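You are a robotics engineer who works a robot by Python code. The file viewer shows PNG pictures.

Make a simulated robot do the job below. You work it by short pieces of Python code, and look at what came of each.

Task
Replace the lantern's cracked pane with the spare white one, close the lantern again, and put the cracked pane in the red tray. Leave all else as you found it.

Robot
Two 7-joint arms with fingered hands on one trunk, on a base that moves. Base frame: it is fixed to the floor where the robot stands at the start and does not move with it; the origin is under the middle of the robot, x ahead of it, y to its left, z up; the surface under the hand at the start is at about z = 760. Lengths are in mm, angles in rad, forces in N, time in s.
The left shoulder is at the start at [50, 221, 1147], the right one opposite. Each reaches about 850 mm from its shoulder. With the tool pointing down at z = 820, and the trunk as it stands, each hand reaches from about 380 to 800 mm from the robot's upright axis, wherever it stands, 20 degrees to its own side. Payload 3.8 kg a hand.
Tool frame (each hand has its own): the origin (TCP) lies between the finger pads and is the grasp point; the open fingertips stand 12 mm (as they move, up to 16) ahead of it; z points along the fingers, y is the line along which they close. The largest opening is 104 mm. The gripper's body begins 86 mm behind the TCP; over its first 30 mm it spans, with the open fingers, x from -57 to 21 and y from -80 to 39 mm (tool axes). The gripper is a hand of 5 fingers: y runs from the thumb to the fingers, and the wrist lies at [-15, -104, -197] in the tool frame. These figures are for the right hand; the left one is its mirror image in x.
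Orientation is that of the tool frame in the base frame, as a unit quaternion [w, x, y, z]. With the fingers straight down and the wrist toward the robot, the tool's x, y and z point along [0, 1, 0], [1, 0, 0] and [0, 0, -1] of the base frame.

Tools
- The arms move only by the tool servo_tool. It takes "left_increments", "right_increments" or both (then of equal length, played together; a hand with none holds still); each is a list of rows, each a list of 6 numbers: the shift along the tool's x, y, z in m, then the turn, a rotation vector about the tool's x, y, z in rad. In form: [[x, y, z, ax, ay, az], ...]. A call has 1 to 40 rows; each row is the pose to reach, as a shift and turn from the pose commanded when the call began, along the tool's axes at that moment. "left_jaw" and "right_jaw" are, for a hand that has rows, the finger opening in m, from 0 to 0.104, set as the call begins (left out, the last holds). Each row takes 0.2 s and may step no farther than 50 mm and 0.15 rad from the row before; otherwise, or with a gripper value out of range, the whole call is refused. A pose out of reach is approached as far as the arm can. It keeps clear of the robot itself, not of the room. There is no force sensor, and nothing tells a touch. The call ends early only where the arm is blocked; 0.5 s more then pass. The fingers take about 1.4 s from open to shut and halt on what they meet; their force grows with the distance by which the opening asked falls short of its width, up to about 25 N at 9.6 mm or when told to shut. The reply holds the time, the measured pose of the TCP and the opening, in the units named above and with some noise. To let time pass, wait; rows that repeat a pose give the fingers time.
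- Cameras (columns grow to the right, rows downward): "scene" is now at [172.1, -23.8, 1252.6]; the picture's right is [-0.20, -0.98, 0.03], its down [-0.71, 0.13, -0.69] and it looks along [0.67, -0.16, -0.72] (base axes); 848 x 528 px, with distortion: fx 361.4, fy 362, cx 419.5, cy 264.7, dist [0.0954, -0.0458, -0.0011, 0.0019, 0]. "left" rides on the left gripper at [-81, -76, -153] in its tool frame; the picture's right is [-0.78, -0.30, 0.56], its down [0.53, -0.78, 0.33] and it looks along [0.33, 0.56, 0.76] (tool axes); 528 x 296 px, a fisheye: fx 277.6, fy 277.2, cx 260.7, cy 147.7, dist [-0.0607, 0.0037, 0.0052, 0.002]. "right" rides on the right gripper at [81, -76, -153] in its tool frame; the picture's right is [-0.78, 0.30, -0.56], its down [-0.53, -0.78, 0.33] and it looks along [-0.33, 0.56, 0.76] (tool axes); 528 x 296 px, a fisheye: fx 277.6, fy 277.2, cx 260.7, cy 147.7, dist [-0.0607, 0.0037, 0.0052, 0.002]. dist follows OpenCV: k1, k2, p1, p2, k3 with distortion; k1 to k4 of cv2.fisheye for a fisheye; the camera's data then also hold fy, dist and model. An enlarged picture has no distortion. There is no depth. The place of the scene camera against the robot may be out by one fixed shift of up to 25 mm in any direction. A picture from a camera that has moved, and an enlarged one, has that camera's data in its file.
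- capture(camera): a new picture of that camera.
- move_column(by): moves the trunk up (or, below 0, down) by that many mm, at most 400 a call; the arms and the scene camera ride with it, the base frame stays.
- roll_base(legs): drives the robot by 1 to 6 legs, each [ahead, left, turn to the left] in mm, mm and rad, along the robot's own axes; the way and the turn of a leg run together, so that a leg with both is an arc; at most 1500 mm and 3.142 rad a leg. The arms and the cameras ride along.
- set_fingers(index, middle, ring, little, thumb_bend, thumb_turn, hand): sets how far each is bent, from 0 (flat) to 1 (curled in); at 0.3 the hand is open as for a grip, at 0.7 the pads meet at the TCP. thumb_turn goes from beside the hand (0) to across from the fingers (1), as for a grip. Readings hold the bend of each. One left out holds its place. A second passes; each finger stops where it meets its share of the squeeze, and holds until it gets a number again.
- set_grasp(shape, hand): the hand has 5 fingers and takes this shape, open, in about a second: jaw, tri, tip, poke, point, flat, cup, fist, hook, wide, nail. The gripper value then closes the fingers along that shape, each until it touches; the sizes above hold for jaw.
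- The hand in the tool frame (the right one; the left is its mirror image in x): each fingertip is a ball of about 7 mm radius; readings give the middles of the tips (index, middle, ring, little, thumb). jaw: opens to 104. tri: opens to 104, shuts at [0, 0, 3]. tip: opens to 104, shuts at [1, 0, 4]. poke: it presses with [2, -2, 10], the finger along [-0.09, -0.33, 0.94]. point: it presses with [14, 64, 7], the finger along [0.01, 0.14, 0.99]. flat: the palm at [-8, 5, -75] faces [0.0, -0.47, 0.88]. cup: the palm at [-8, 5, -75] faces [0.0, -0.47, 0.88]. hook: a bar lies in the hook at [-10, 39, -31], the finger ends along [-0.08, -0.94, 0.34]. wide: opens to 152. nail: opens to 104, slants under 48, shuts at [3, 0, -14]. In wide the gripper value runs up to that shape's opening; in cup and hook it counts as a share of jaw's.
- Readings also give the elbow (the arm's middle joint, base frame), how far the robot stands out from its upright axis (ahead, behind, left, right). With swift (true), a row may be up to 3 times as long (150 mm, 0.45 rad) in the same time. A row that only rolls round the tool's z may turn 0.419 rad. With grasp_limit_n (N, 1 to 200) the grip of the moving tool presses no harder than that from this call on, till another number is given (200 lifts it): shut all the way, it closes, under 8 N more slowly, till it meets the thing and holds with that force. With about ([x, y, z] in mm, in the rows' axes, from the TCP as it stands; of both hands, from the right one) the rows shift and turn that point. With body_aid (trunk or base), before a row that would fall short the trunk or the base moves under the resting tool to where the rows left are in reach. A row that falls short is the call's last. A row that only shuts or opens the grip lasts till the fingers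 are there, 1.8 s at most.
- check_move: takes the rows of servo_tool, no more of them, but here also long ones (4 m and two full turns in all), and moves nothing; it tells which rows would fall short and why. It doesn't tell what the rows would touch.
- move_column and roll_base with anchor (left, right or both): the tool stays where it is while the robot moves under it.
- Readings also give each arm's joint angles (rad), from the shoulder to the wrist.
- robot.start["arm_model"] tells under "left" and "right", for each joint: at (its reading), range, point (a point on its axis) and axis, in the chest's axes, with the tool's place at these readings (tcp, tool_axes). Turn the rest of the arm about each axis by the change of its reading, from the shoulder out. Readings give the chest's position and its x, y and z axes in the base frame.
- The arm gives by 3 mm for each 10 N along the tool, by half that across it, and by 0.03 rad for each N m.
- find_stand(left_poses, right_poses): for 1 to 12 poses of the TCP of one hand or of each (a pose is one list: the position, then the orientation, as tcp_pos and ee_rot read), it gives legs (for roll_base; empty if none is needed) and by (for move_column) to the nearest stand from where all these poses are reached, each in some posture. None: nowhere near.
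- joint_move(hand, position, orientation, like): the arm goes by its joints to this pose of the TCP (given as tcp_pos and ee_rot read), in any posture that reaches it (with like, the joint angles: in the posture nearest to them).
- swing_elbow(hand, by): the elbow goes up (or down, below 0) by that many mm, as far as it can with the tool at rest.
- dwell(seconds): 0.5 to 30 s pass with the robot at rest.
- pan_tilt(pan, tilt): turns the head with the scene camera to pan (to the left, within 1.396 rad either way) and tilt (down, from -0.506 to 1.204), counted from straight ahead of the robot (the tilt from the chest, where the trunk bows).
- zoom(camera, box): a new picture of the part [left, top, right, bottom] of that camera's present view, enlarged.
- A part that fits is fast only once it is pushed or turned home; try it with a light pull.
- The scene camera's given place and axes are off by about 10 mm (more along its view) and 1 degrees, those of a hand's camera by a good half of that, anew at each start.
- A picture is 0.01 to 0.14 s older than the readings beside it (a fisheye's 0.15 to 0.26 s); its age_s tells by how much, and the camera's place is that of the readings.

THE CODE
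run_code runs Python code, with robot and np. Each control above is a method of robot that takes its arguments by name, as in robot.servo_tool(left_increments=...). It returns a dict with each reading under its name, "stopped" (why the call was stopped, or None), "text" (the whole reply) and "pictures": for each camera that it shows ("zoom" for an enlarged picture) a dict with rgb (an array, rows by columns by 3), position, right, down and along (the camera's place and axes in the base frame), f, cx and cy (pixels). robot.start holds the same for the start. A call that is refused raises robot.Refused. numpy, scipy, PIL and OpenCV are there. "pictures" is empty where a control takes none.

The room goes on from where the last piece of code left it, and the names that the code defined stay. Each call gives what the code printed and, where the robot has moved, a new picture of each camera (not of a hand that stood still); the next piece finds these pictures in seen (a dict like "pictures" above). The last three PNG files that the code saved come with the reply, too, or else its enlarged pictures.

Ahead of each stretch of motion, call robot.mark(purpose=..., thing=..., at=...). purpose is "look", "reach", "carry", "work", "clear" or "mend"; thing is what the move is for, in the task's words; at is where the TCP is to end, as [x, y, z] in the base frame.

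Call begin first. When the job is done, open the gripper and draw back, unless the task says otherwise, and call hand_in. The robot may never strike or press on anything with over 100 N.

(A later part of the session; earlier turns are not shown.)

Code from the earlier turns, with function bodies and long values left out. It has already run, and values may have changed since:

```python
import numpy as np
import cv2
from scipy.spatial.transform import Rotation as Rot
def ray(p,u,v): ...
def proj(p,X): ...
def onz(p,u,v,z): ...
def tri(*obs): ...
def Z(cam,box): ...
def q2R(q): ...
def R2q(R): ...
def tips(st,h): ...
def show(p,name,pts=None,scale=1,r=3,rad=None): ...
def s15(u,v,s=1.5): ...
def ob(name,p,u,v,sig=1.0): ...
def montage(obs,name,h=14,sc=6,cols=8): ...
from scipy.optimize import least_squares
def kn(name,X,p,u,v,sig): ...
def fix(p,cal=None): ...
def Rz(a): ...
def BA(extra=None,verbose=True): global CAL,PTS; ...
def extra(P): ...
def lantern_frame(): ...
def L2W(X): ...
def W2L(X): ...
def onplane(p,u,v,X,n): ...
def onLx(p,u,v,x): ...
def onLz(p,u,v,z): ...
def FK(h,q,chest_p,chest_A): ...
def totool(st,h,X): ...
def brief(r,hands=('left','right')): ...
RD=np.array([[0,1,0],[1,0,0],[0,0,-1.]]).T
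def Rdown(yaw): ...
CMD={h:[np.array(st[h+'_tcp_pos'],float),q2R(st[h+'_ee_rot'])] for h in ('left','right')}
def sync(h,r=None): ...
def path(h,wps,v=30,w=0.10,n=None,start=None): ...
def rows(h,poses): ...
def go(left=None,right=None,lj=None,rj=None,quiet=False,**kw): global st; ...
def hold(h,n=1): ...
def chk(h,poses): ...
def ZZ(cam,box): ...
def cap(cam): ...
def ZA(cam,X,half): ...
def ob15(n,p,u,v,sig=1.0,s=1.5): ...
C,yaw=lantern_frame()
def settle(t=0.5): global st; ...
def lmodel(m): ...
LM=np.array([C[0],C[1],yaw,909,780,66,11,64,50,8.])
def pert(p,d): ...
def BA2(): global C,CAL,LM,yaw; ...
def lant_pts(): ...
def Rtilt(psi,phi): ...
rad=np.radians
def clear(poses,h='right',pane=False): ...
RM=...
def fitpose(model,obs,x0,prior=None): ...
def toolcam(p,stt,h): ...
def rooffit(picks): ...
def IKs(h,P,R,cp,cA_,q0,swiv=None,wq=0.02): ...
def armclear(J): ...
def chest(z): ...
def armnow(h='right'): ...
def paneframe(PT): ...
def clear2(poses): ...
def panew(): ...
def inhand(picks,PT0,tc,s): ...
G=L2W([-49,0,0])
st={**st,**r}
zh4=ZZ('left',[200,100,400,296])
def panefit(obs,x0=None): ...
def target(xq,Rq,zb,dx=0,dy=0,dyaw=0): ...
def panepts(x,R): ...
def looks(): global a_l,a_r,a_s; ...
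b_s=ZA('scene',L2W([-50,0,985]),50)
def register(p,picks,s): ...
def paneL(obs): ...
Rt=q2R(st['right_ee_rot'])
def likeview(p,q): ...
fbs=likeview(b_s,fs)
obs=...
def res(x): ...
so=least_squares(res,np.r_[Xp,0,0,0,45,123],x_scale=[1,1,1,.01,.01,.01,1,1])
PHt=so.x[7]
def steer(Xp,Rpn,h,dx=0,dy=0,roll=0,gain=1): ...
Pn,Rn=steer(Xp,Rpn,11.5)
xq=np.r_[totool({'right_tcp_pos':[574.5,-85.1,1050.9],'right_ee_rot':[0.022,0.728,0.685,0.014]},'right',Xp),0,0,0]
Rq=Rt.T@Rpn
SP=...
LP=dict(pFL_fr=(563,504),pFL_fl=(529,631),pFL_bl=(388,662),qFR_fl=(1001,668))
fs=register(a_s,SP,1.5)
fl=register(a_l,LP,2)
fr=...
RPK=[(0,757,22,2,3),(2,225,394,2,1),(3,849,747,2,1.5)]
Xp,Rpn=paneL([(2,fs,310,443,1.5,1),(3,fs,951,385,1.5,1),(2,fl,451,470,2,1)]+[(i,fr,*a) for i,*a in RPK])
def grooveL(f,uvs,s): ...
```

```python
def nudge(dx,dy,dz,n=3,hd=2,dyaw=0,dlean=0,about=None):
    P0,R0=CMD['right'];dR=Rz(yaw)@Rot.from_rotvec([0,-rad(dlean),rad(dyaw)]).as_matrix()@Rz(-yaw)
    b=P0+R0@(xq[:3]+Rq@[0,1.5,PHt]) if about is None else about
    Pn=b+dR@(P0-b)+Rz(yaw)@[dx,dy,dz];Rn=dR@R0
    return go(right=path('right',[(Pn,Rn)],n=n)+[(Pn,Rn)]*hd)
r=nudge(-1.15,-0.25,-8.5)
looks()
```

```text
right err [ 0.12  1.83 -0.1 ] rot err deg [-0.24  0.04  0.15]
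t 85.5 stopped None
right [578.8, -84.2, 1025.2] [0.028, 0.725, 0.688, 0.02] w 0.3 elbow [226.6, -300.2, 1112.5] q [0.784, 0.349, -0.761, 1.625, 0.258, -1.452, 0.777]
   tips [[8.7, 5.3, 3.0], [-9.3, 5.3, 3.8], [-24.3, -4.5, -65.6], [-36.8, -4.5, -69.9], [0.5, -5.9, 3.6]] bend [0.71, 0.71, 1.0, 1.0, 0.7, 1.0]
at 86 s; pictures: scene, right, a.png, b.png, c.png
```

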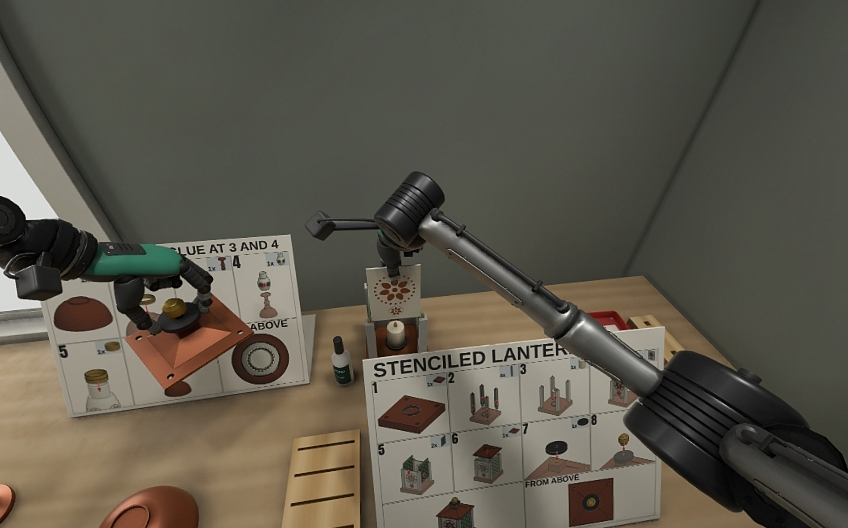

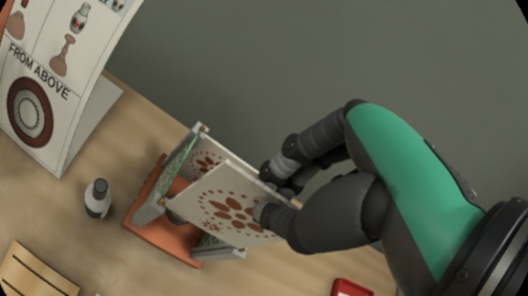

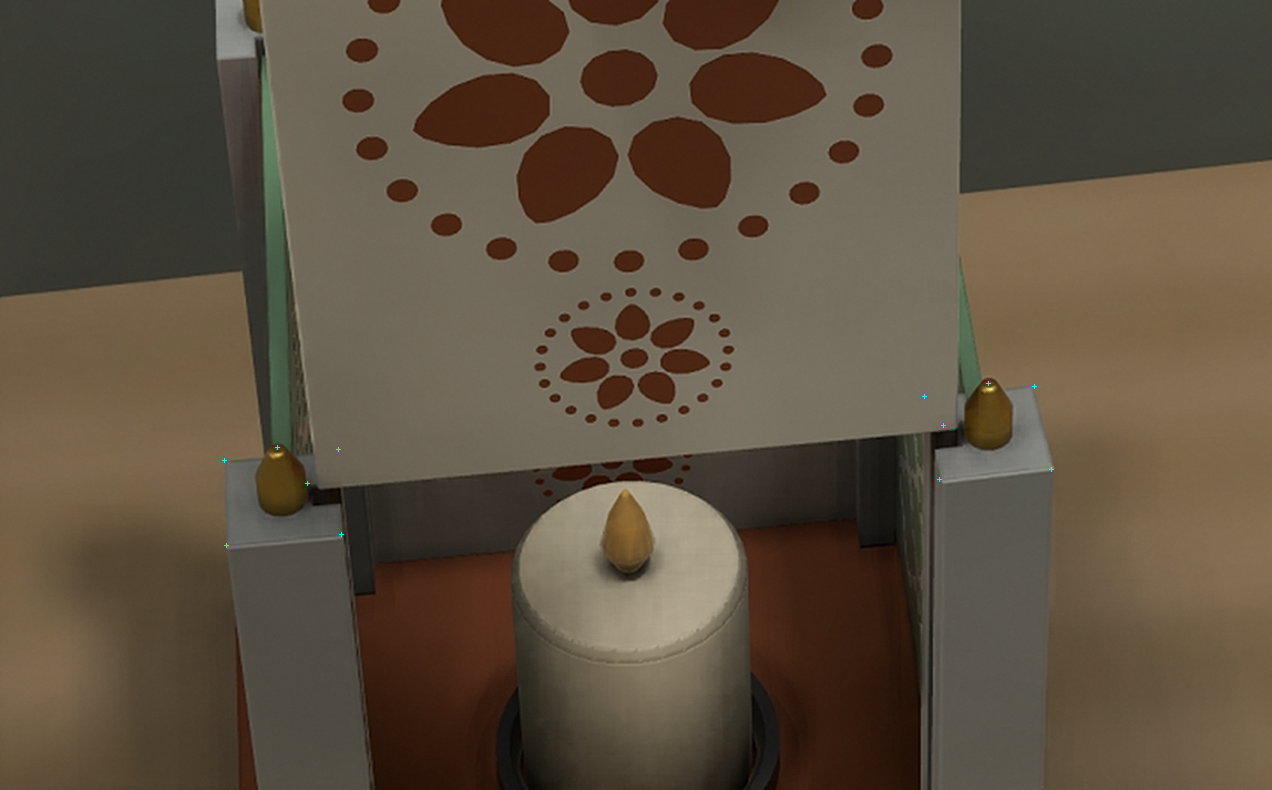

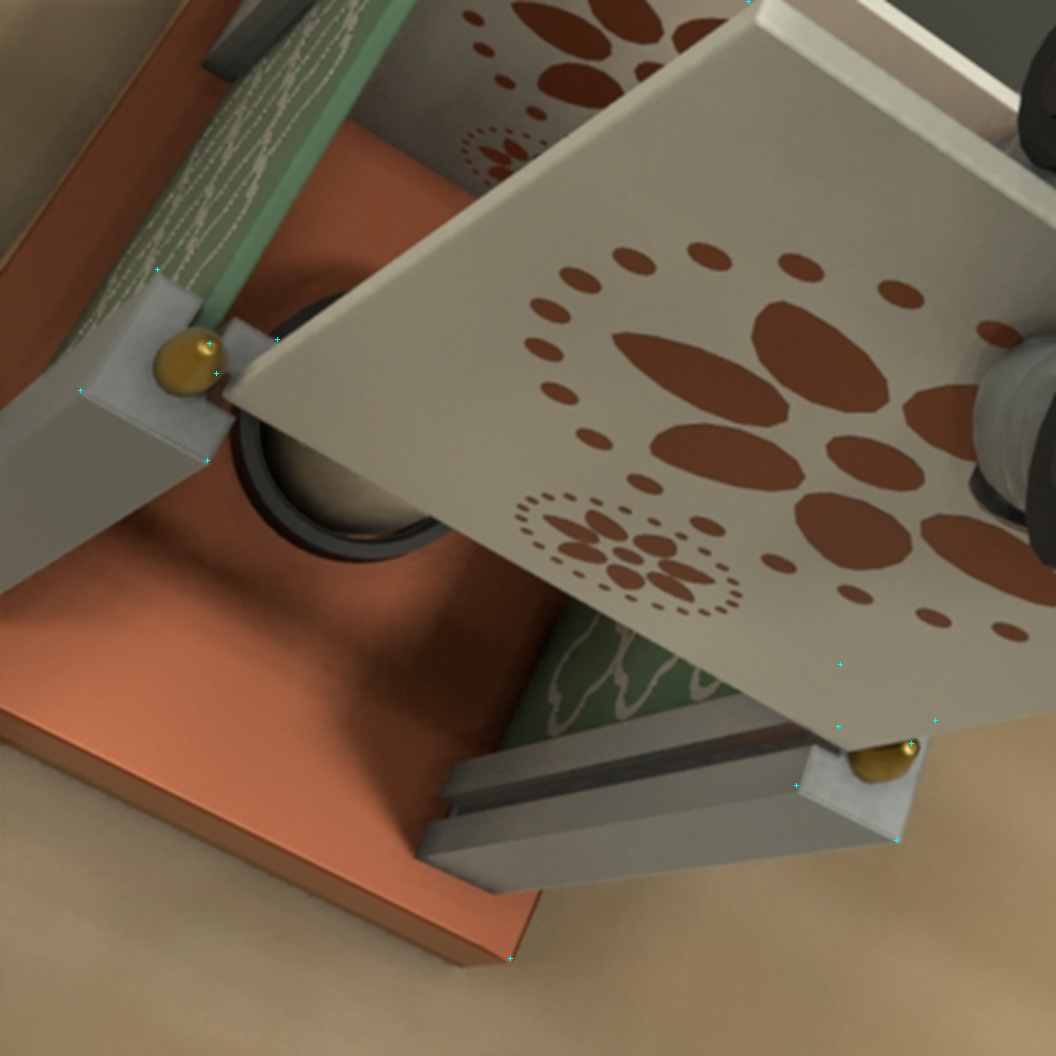

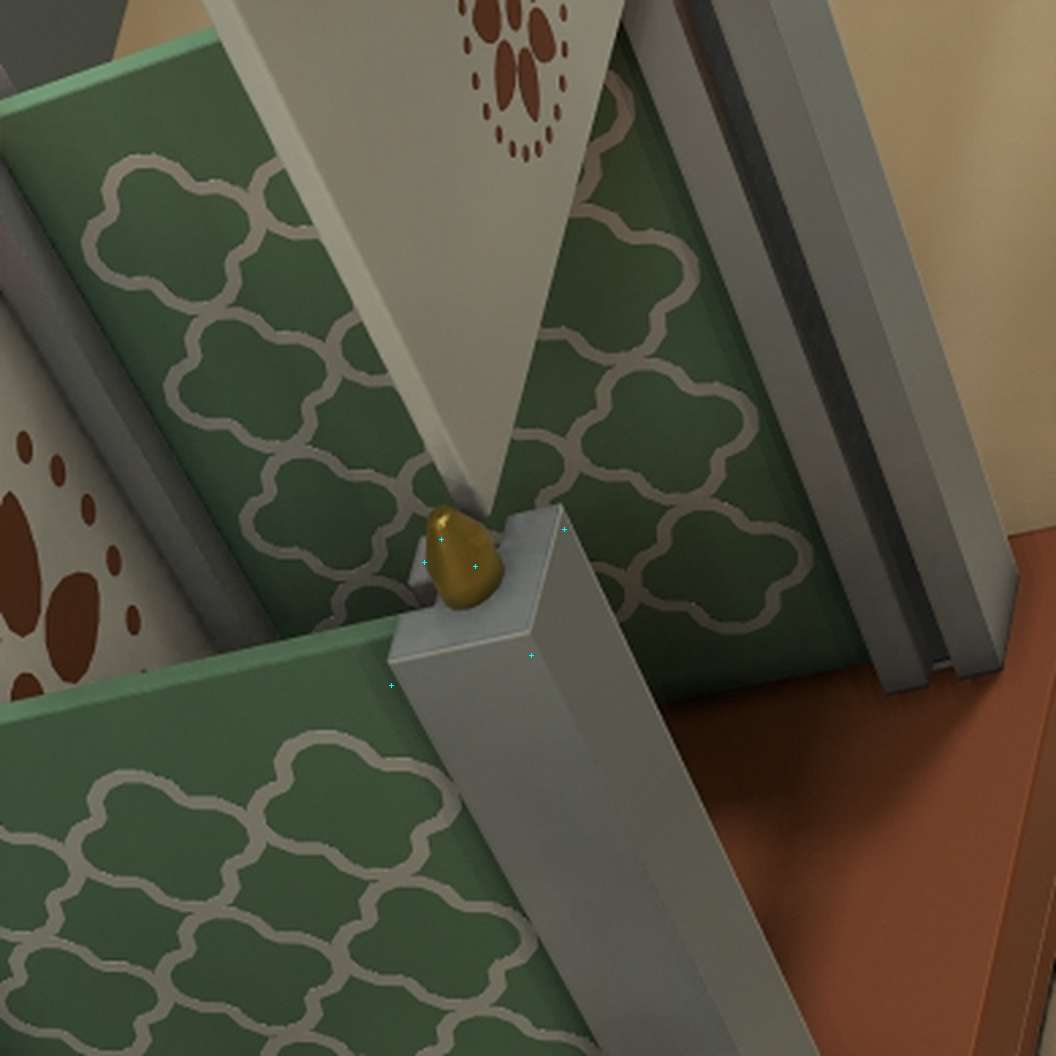

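```python
fs=register(a_s,SP,1.5);fl=register(a_l,LP,2)
fr=register(a_r,dict(pFL_bl=(163,272),pFL_fl=(85,391),pFL_fr=(209,461),pFR_fl=(798,790),pFR_fr=(899,842),bFR=(511,959),qFR_fl=(416,857)),2)
RPK=[(0,757,22,2,3),(2,226,396,2,1),(3,849,749,2,1.5)]
Xp,Rpn=paneL([(2,fs,318,488,1.5,1),(3,fs,956,430,1.5,1),(2,fl,491,516,2,1)]+[(i,fr,*a) for i,*a in RPK])
print('groove front edges right',grooveL(fr,[(209,397),(236,416),(815,745),(843,755)],2))
p=ZZ('right',[156,186,192,222]);show(p,'a.png',scale=1.5)
p=ZZ('right',[215,226,255,266]);show(p,'b.png',scale=1.5)
```

```text
scene reg [ 0.04 -0.19 -0.89] [-0.01  0.03  0.18] rms 0.61
left reg [0.52 0.58 0.44] [-0.22 -0.03  0.08] rms 0.31
right reg [-0.08 -0.08 -0.29] [ 0.07 -0.07 -0.08] rms 0.69
mid-plane corners rel. groove centre / post top: TL,TR,BL,BR
 [[ -0.85  45.42 128.14]
 [ -1.3  -44.5  128.56]
 [ -0.31  44.84   3.42]
 [ -0.76 -45.08   3.84]] rms 0.54
lean(deg, +: bottom away) 0.25 yaw -0.29 roll(+: left high) -0.26
groove front edges right [[ -1.7   45.85   0.  ]
 [ -2.07  42.11   0.  ]
 [ -2.31 -41.97   0.  ]
 [ -1.67 -46.21   0.  ]]
at 86 s; pictures: a.png, b.png
```

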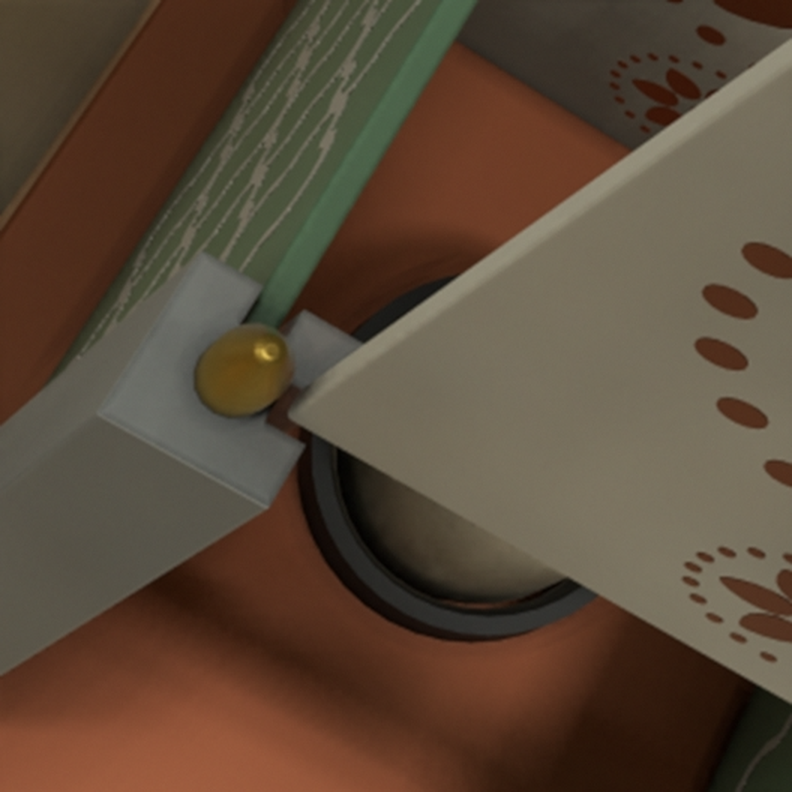

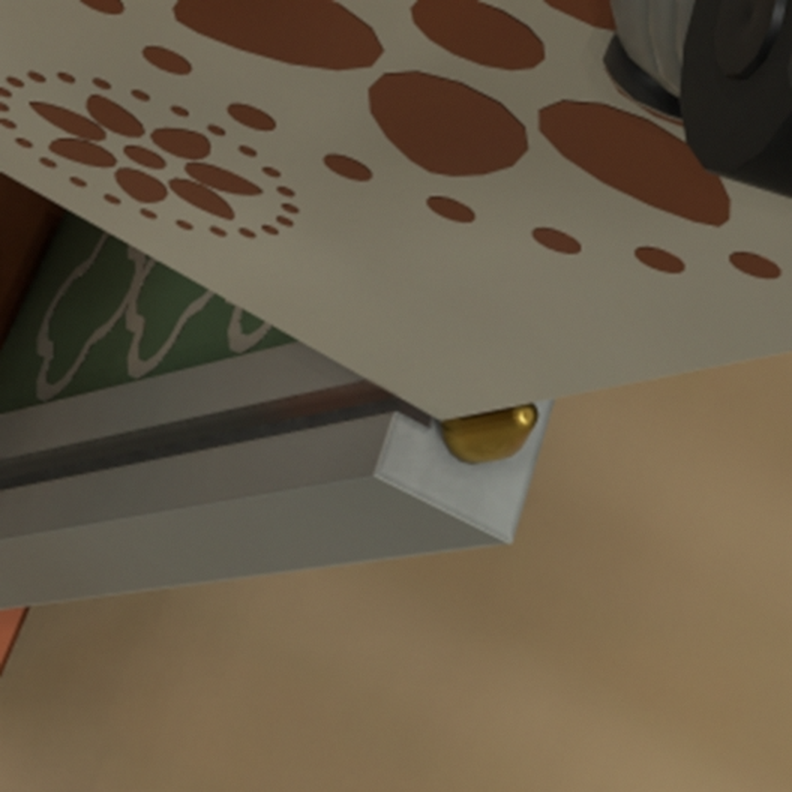

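```python
P0,R0=CMD['right'];d=Rz(yaw)@[0.55,0.1,0]
r=go(right=[(P0+d+[0,0,-z],R0) for z in (1,2,3.3,4.8,6.2,6.2,6.2)])
looks()
```

```text
right err [-0.34  0.68  0.3 ] rot err deg [-0.24  0.04  0.15]
t 87.0 stopped None
right [578.9, -85.3, 1019.4] [0.028, 0.725, 0.688, 0.02] w 0.3 elbow [224.5, -304.6, 1111.4] q [0.775, 0.349, -0.764, 1.618, 0.251, -1.436, 0.778]
   tips [[8.7, 5.3, 3.0], [-9.3, 5.3, 3.8], [-24.3, -4.5, -65.6], [-36.8, -4.5, -69.9], [0.5, -5.9, 3.6]] bend [0.71, 0.71, 1.0, 1.0, 0.7, 1.0]
at 87 s; pictures: scene, right, a.png, b.png, c.png
```

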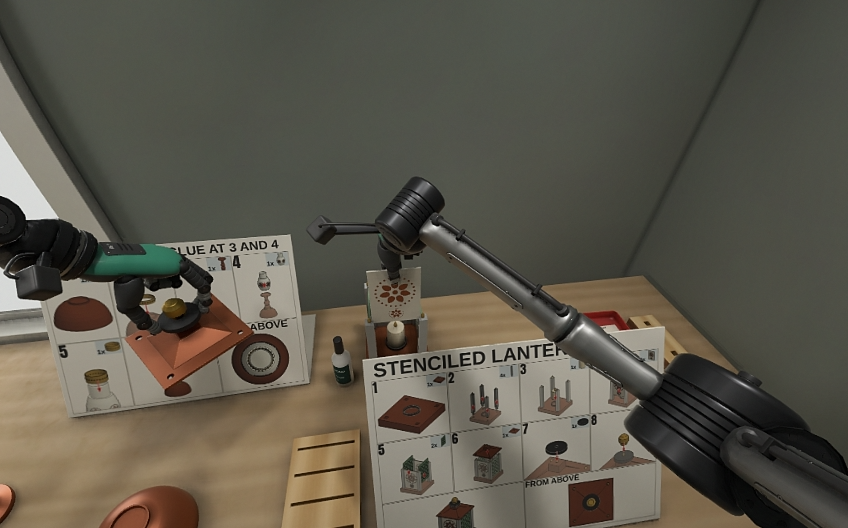

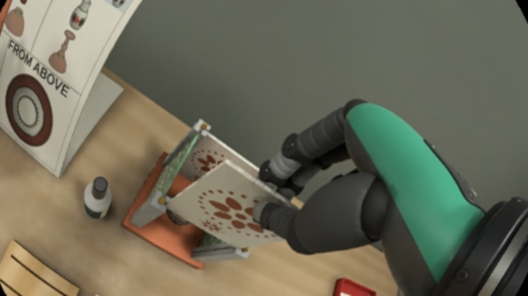

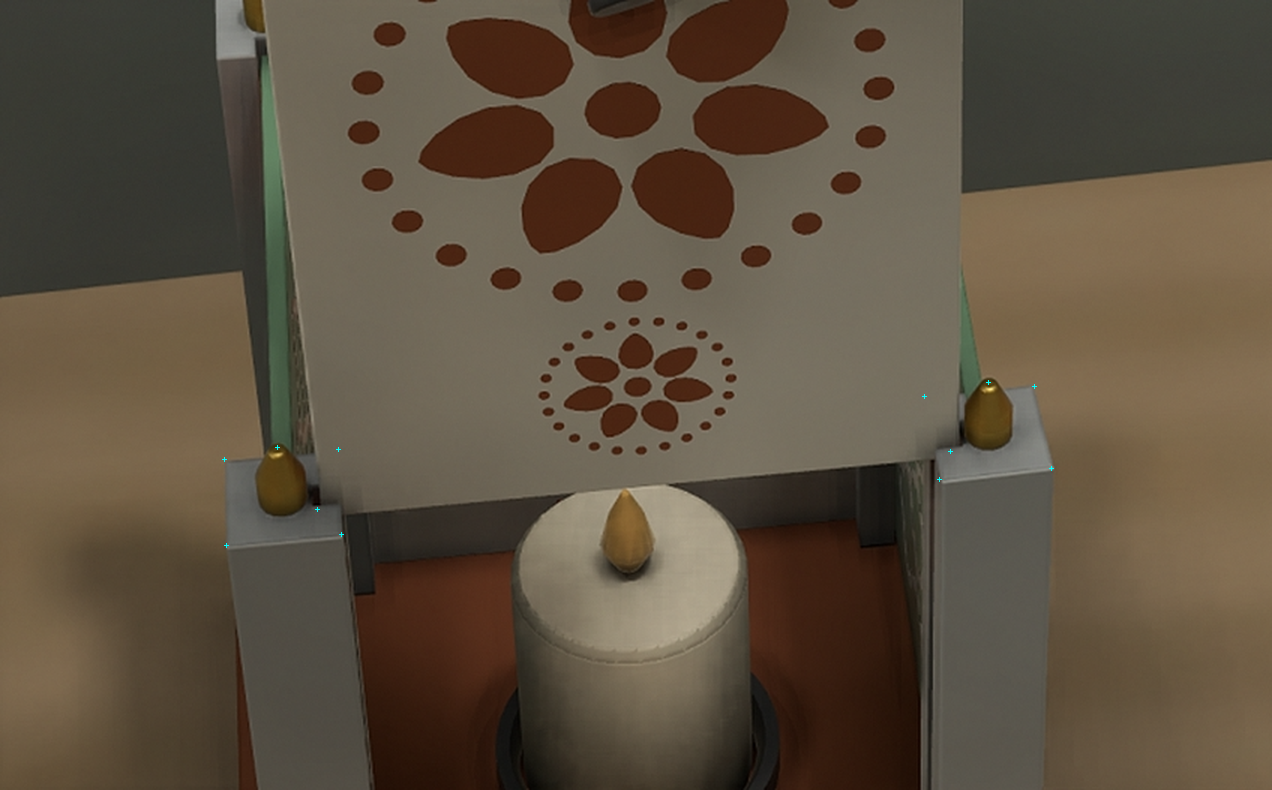

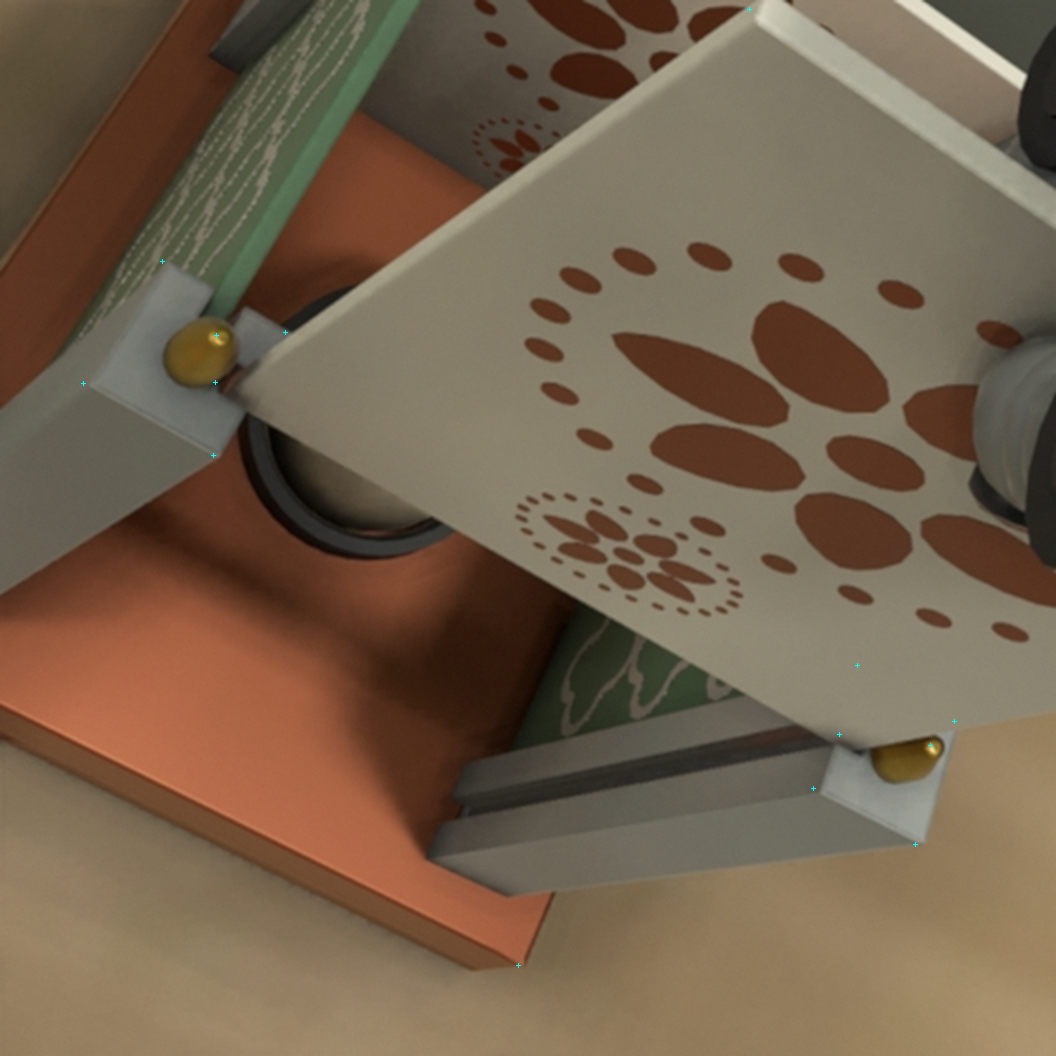

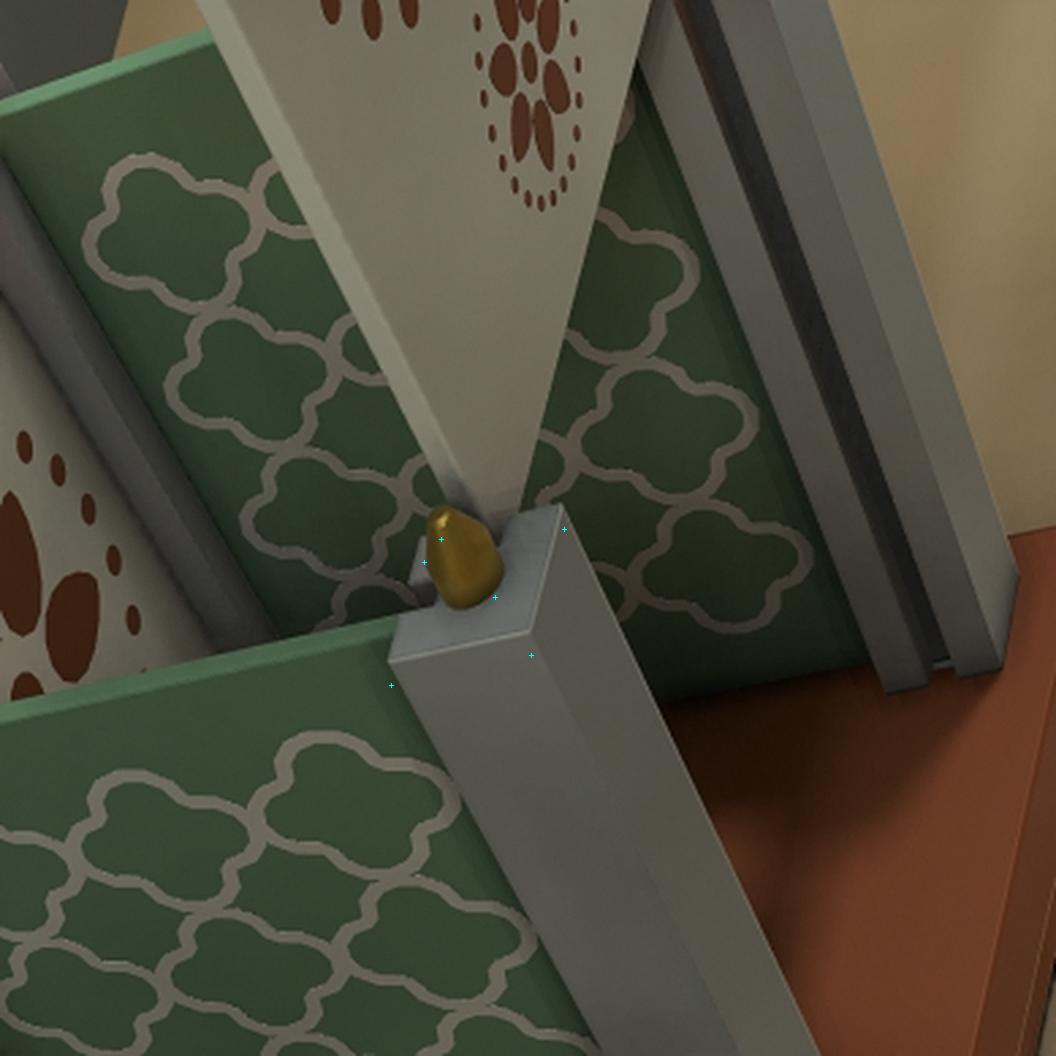

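```python
P0,R0=CMD['right']
r=go(right=path('right',[(P0+Rz(yaw)@[0.2,0.1,-62],R0)],v=8));armnow()
p=ZA('scene',L2W([-50,0,905]),36);show(fix(p),'a.png',lant_pts(),scale=1.3,r=2)
p=ZZ('right',[150,160,262,272]);show(fix(p),'b.png',scale=1.5)
p=ZZ('left',[260,0,380,100]);show(fix(p),'c.png',scale=1.5)
```

```text
right err [-0.84  0.4  -0.3 ] rot err deg [-0.24  0.04  0.15]
t 89.4 stopped None
right [578.6, -85.5, 956.8] [0.028, 0.725, 0.688, 0.02] w 0.3 elbow [208.8, -297.9, 1095.5] q [0.695, 0.34, -0.798, 1.532, 0.187, -1.295, 0.808]
   tips [[8.8, 6.2, 4.0], [-9.3, 5.3, 3.8], [-24.3, -4.5, -65.6], [-36.8, -4.5, -69.9], [0.5, -5.9, 3.6]] bend [0.7, 0.71, 1.0, 1.0, 0.7, 1.0]
elbow [ 207.81 -298.4  1095.73] wrist [ 459.47  -92.08 1146.34] clear 85
at 89 s; pictures: scene, right, a.png, b.png, c.png
```

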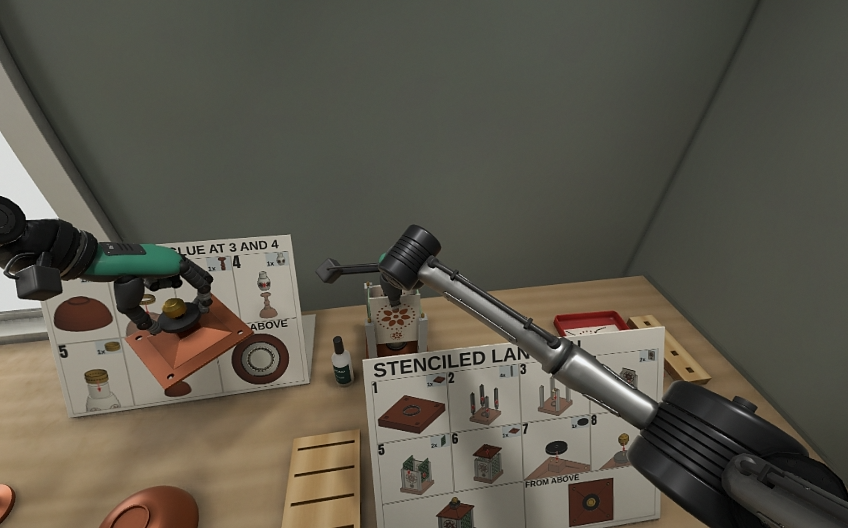

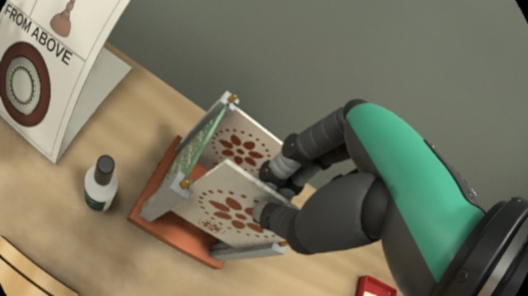

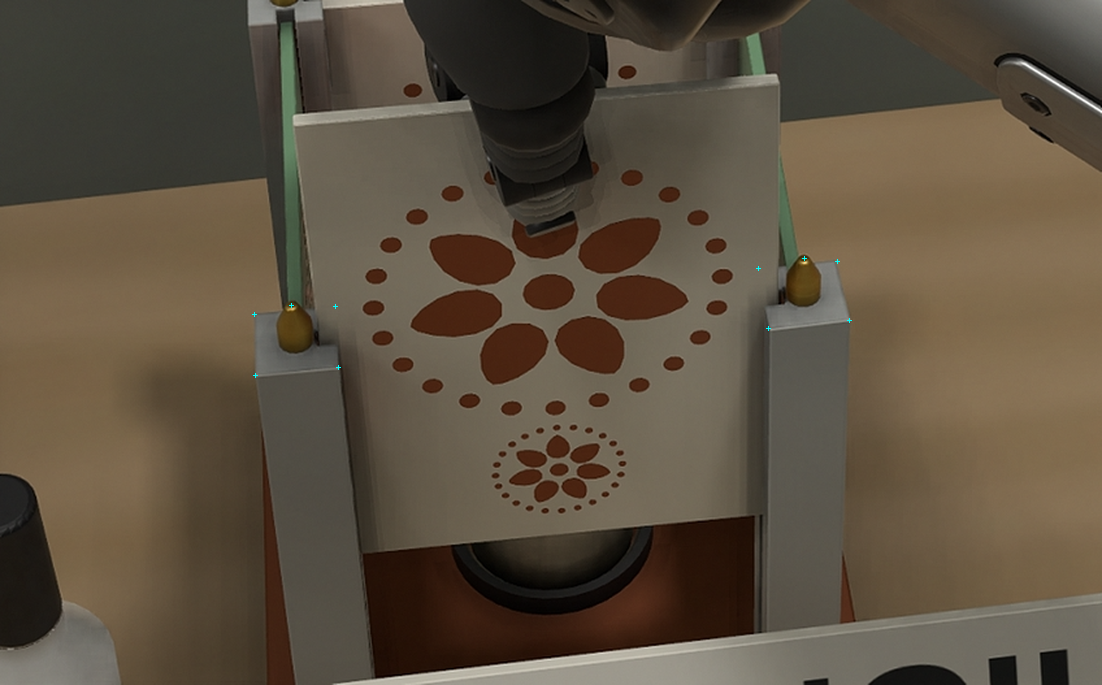

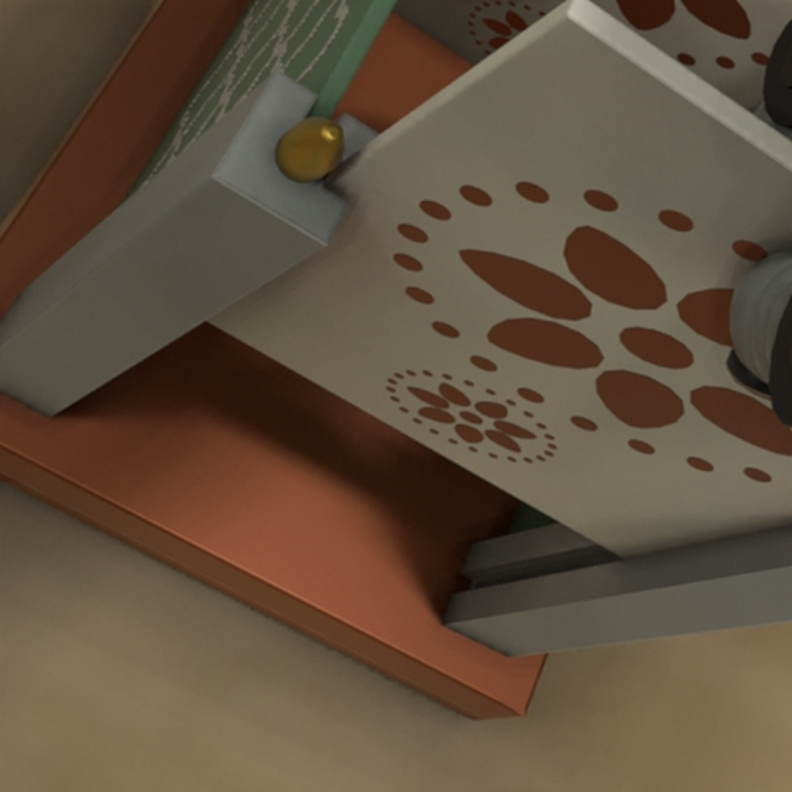

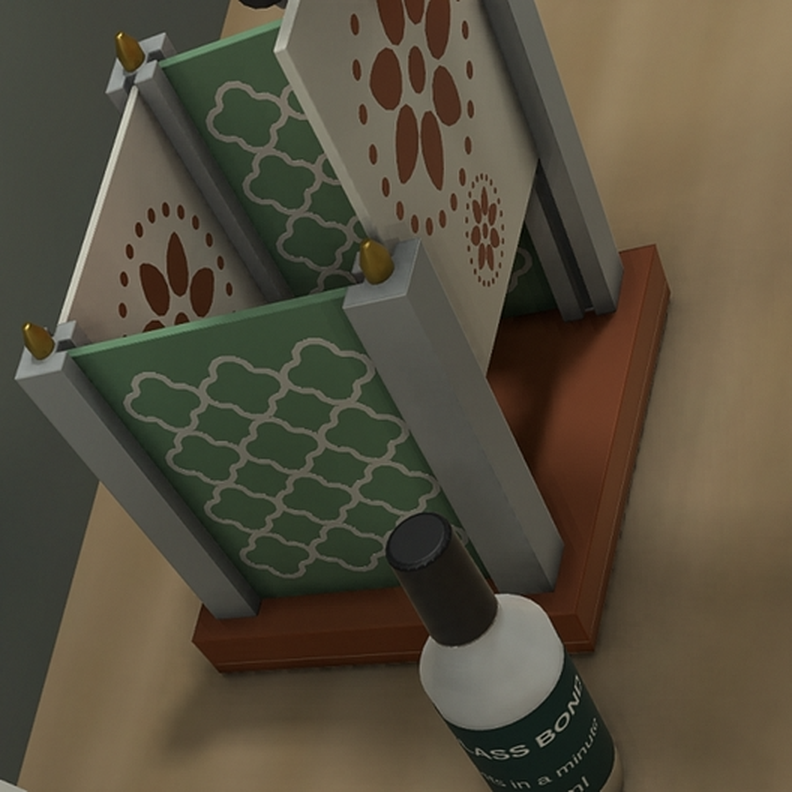

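```python
P0,R0=CMD['right']
pp=path('right',[(P0+Rz(yaw)@[0.2,0,-58],R0)],v=9);pe=pp[-1][0]
pp+=[(pe+[0,0,-z],R0) for z in (2.5,4.5,6.5,6.5)]
print(clear(pp)[:2])
r=go(right=pp);armnow()
p=ZA('scene',L2W([-50,0,905]),36);show(fix(p),'a.png',lant_pts(),scale=1.3,r=2)
p=ZZ('right',[120,60,330,280]);show(fix(p),'b.png',scale=1.6)
p=ZZ('left',[260,0,380,100]);show(fix(p),'c.png',scale=1.5)
```

```text
[('wrist', (30, 11)), ('w2', (32, 10))]
right err [-1.64 -0.58  3.2 ] rot err deg [-0.25 -0.12  0.15]
t 92.0 stopped None
right [578.0, -86.5, 895.8] [0.029, 0.725, 0.688, 0.021] w 0.3 elbow [198.9, -289.0, 1081.2] q [0.635, 0.312, -0.826, 1.407, 0.119, -1.143, 0.843]
   tips [[8.3, 6.3, 4.4], [-9.3, 5.3, 3.8], [-24.3, -4.5, -65.6], [-36.8, -4.5, -69.9], [0.5, -5.9, 3.6]] bend [0.7, 0.71, 1.0, 1.0, 0.7, 1.0]
elbow [ 195.41 -290.03 1082.47] wrist [ 458.83  -92.38 1084.34] clear 35
at 92 s; pictures: scene, right, a.png, b.png, c.png
```

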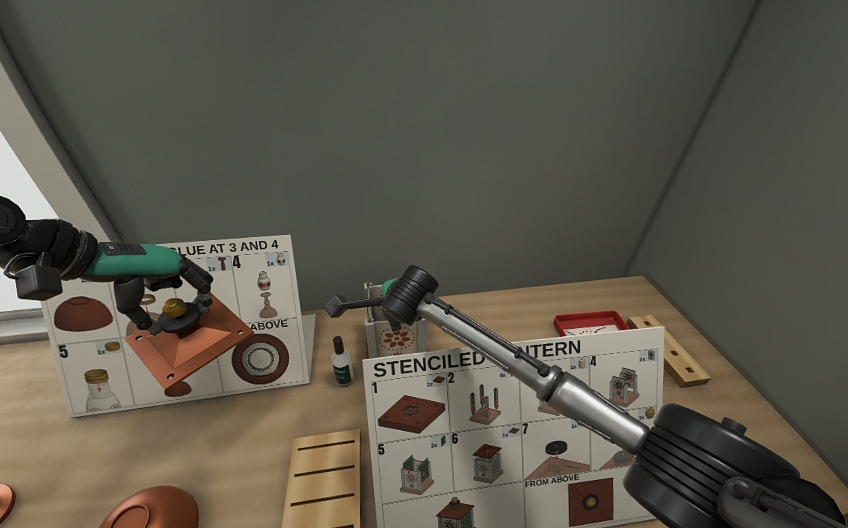

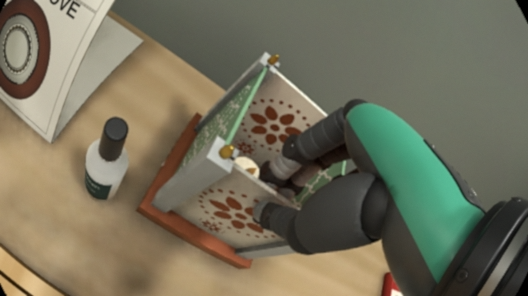

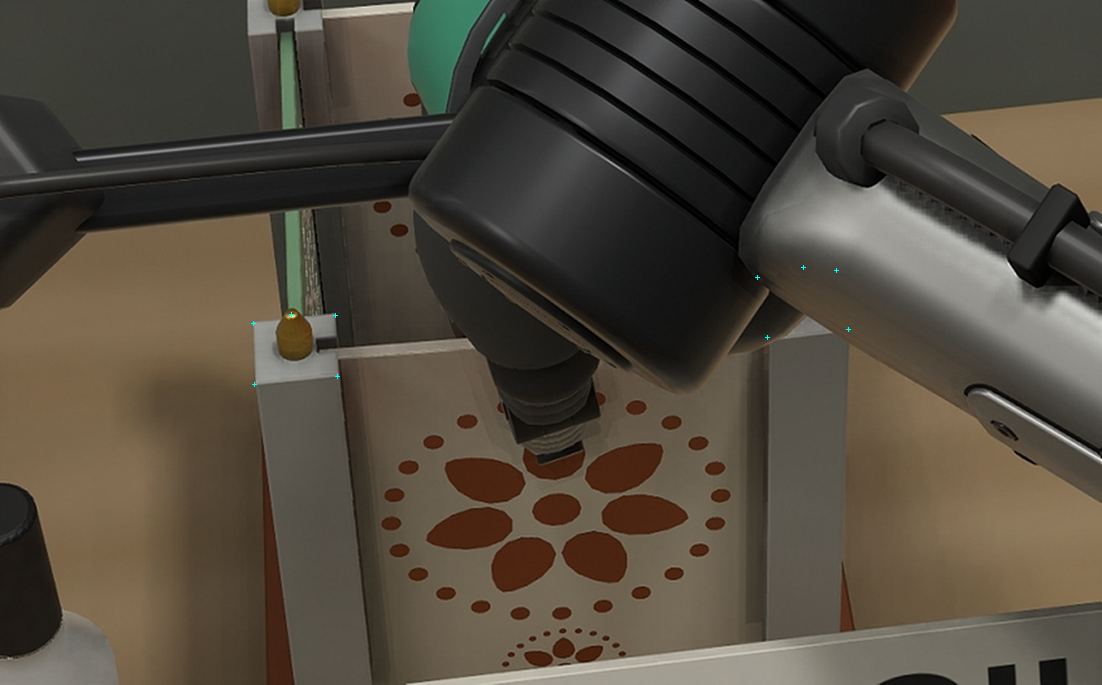

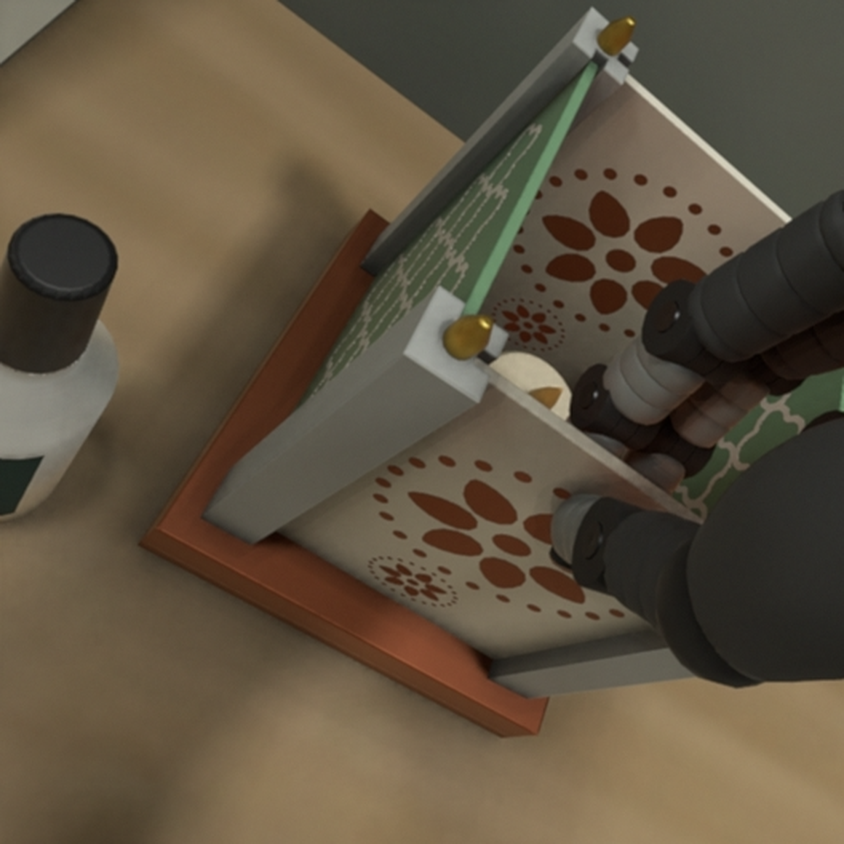

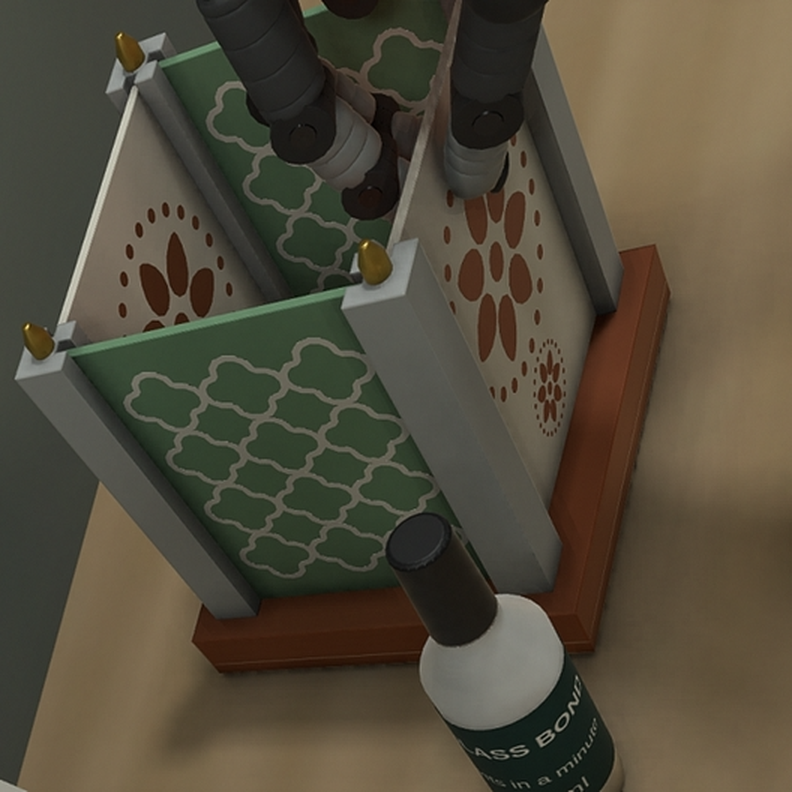

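```python
zh5=ZZ('left',[200,100,400,296])
print(cv2.phaseCorrelate(cv2.cvtColor(zh4['rgb'][150:400,100:350],cv2.COLOR_RGB2GRAY).astype(np.float32),cv2.cvtColor(zh5['rgb'][150:400,100:350],cv2.COLOR_RGB2GRAY).astype(np.float32)))
tc=toolcam(zh5,st,'left')
xr=rooffit({0:(61,321),1:(400,78),2:(705,536),3:(190,786),4:(370,180),5:(545,483),6:(231,650),7:(358,420),11:(127,349)})
Rr=Rot.from_rotvec(xr[3:]).as_matrix()
RLt=Rdown(yaw)@Rr.T;PLt=np.array([C[0],C[1],C[2]+32])-RLt@xr[:3];print(PLt)
P0,R0=CMD['right']
robot.mark(purpose='clear',thing="spare white pane, now in the lantern",at=[520,-300,975])
pr=[(P0+[0,0,2],R0)]*2+path('right',[(P0+[0,0,48],R0),([560,-150,972],Rdown(yaw)),([520,-300,975],Rdown(0))],v=34,start=(P0+[0,0,2],R0))
print(clear(pr)[:2])
r=go(right=pr,rj=32);armnow()
pl=path('left',[([562,30,1018],Rdown(rad(-24))),([598,-62,1014],Rdown(rad(-9))),(PLt,RLt)],v=22,w=.065)
pl=path('left',[(pl[0][0],pl[0][1])],n=2)+pl[1:]
print(len(pl),clear(pl,'left')[:2],chk('left',pl))
p=ZA('scene',L2W([-10,0,895]),45);show(fix(p),'a.png',lant_pts(),scale=1.3,r=2)
```

```text
((-1.0395713673340623, 3.109307218909237), 0.74742550390625)
[-2.32  0.11 40.49] [-0.34  1.79 -3.09] cap at [-3.59 -0.1   0.01] 0.7215744629918208
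[627.81 -87.43 988.81]
[('wrist', (31, 0)), ('w2', (33, 0))]
right err [-1.1 -0.6 -0.1] rot err deg [ 0.08 -0.08 -0.16]
t 94.9 stopped None
right [518.9, -300.6, 974.9] [0.0, 0.708, 0.706, 0.001] w 30.2 elbow [112.2, -443.1, 1141.3] q [0.407, 0.908, -0.456, 1.817, 0.674, -1.154, 0.524]
   tips [[9.8, 23.2, 3.9], [-8.1, 23.0, 4.2], [-24.8, -7.1, -55.6], [-36.2, -7.9, -62.1], [-0.4, -24.6, 2.8]] bend [0.57, 0.58, 0.95, 0.97, 0.58, 1.0]
elbow [ 111.32 -443.11 1137.6 ] wrist [ 412.53 -314.62 1172.72] clear 121
19 [('th', (116, 12)), ('base', (124, 13))] every row is in reach
left fingertips at the last pose, as now bent (base frame): [[654.0, -99.0, 986.0], [654.0, -81.0, 987.0], [627.0, -59.0, 1055.0], [627.0, -47.0, 1060.0], [596.0, -83.0, 988.0]]
at 95 s; pictures: scene, right, a.png
```

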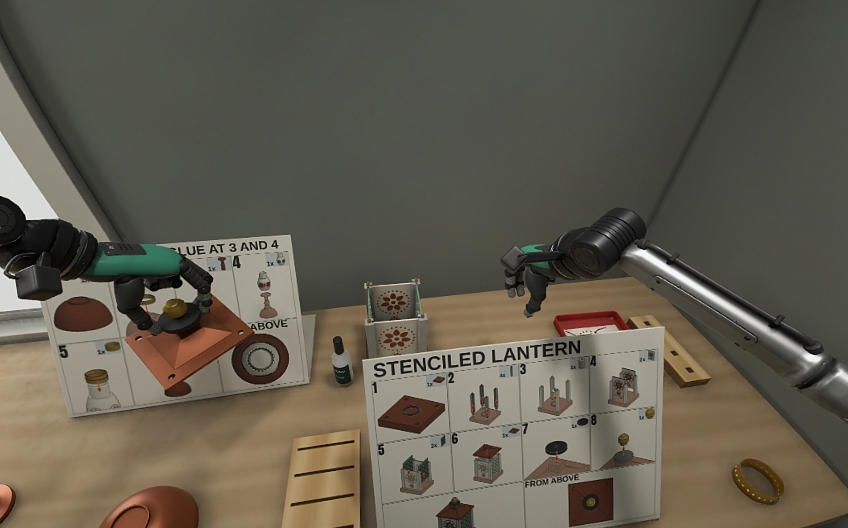

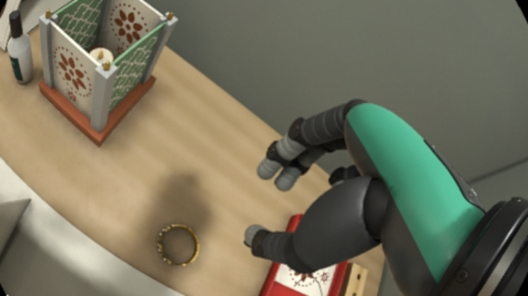

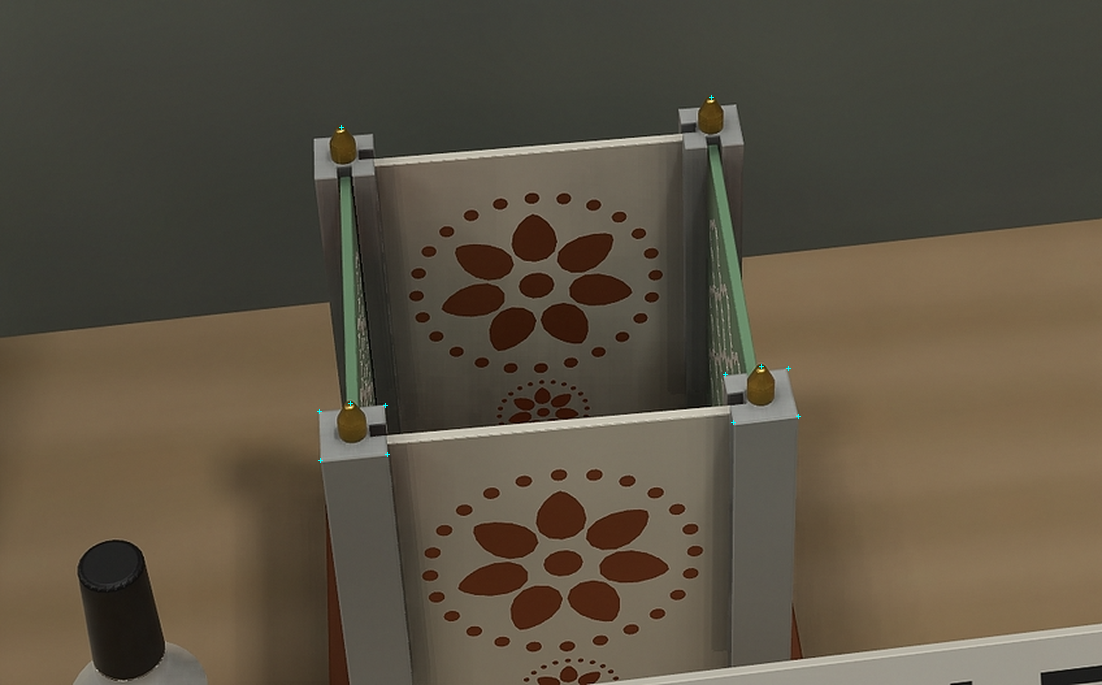

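```python
robot.mark(purpose='carry',thing="the lantern's roof back onto its pins",at=[C[0],C[1],957])
r=go(left=pl+[pl[-1]]*2);armnow('left')
def roofpts():
    return np.array(st['left_tcp_pos'])+(xr[:3]+(RM@RD)@Rr.T)@q2R(st['left_ee_rot']).T
def looks2():
    global c_s,c_r,c_l
    pts=np.r_[lant_pts(),roofpts()]
    c_s=ZA('scene',L2W([-10,0,920]),42);show(fix(c_s),'a.png',pts,scale=1.5,r=2)
    c_r=ZZ('right',[30,0,190,140]);show(fix(c_r),'b.png',pts,scale=2,r=2)
    c_l=ZZ('left',[200,100,420,296]);show(fix(c_l),'c.png',pts,scale=2,r=2)
looks2()
```

```text
left err [-1.31  0.13  1.19] rot err deg [ 0.08  0.14 -0.08]
t 99.5 stopped None
left [626.5, -87.3, 990.0] [0.007, 0.755, 0.656, -0.014] w 40.2 elbow [294.8, 176.8, 1216.1] q [1.272, -0.051, -1.374, 0.827, 0.742, -1.03, 0.871]
   tips [[-8.4, 27.6, 4.1], [8.7, 25.7, 4.0], [24.9, -3.6, -64.6], [37.4, -6.2, -71.1], [1.4, -31.4, 2.8]] bend [0.54, 0.56, 1.0, 1.0, 0.55, 1.0]
elbow [ 292.57  176.93 1218.05] wrist [ 526.95  -52.29 1186.31] clear 154
at 100 s; pictures: scene, left, a.png, b.png, c.png
```

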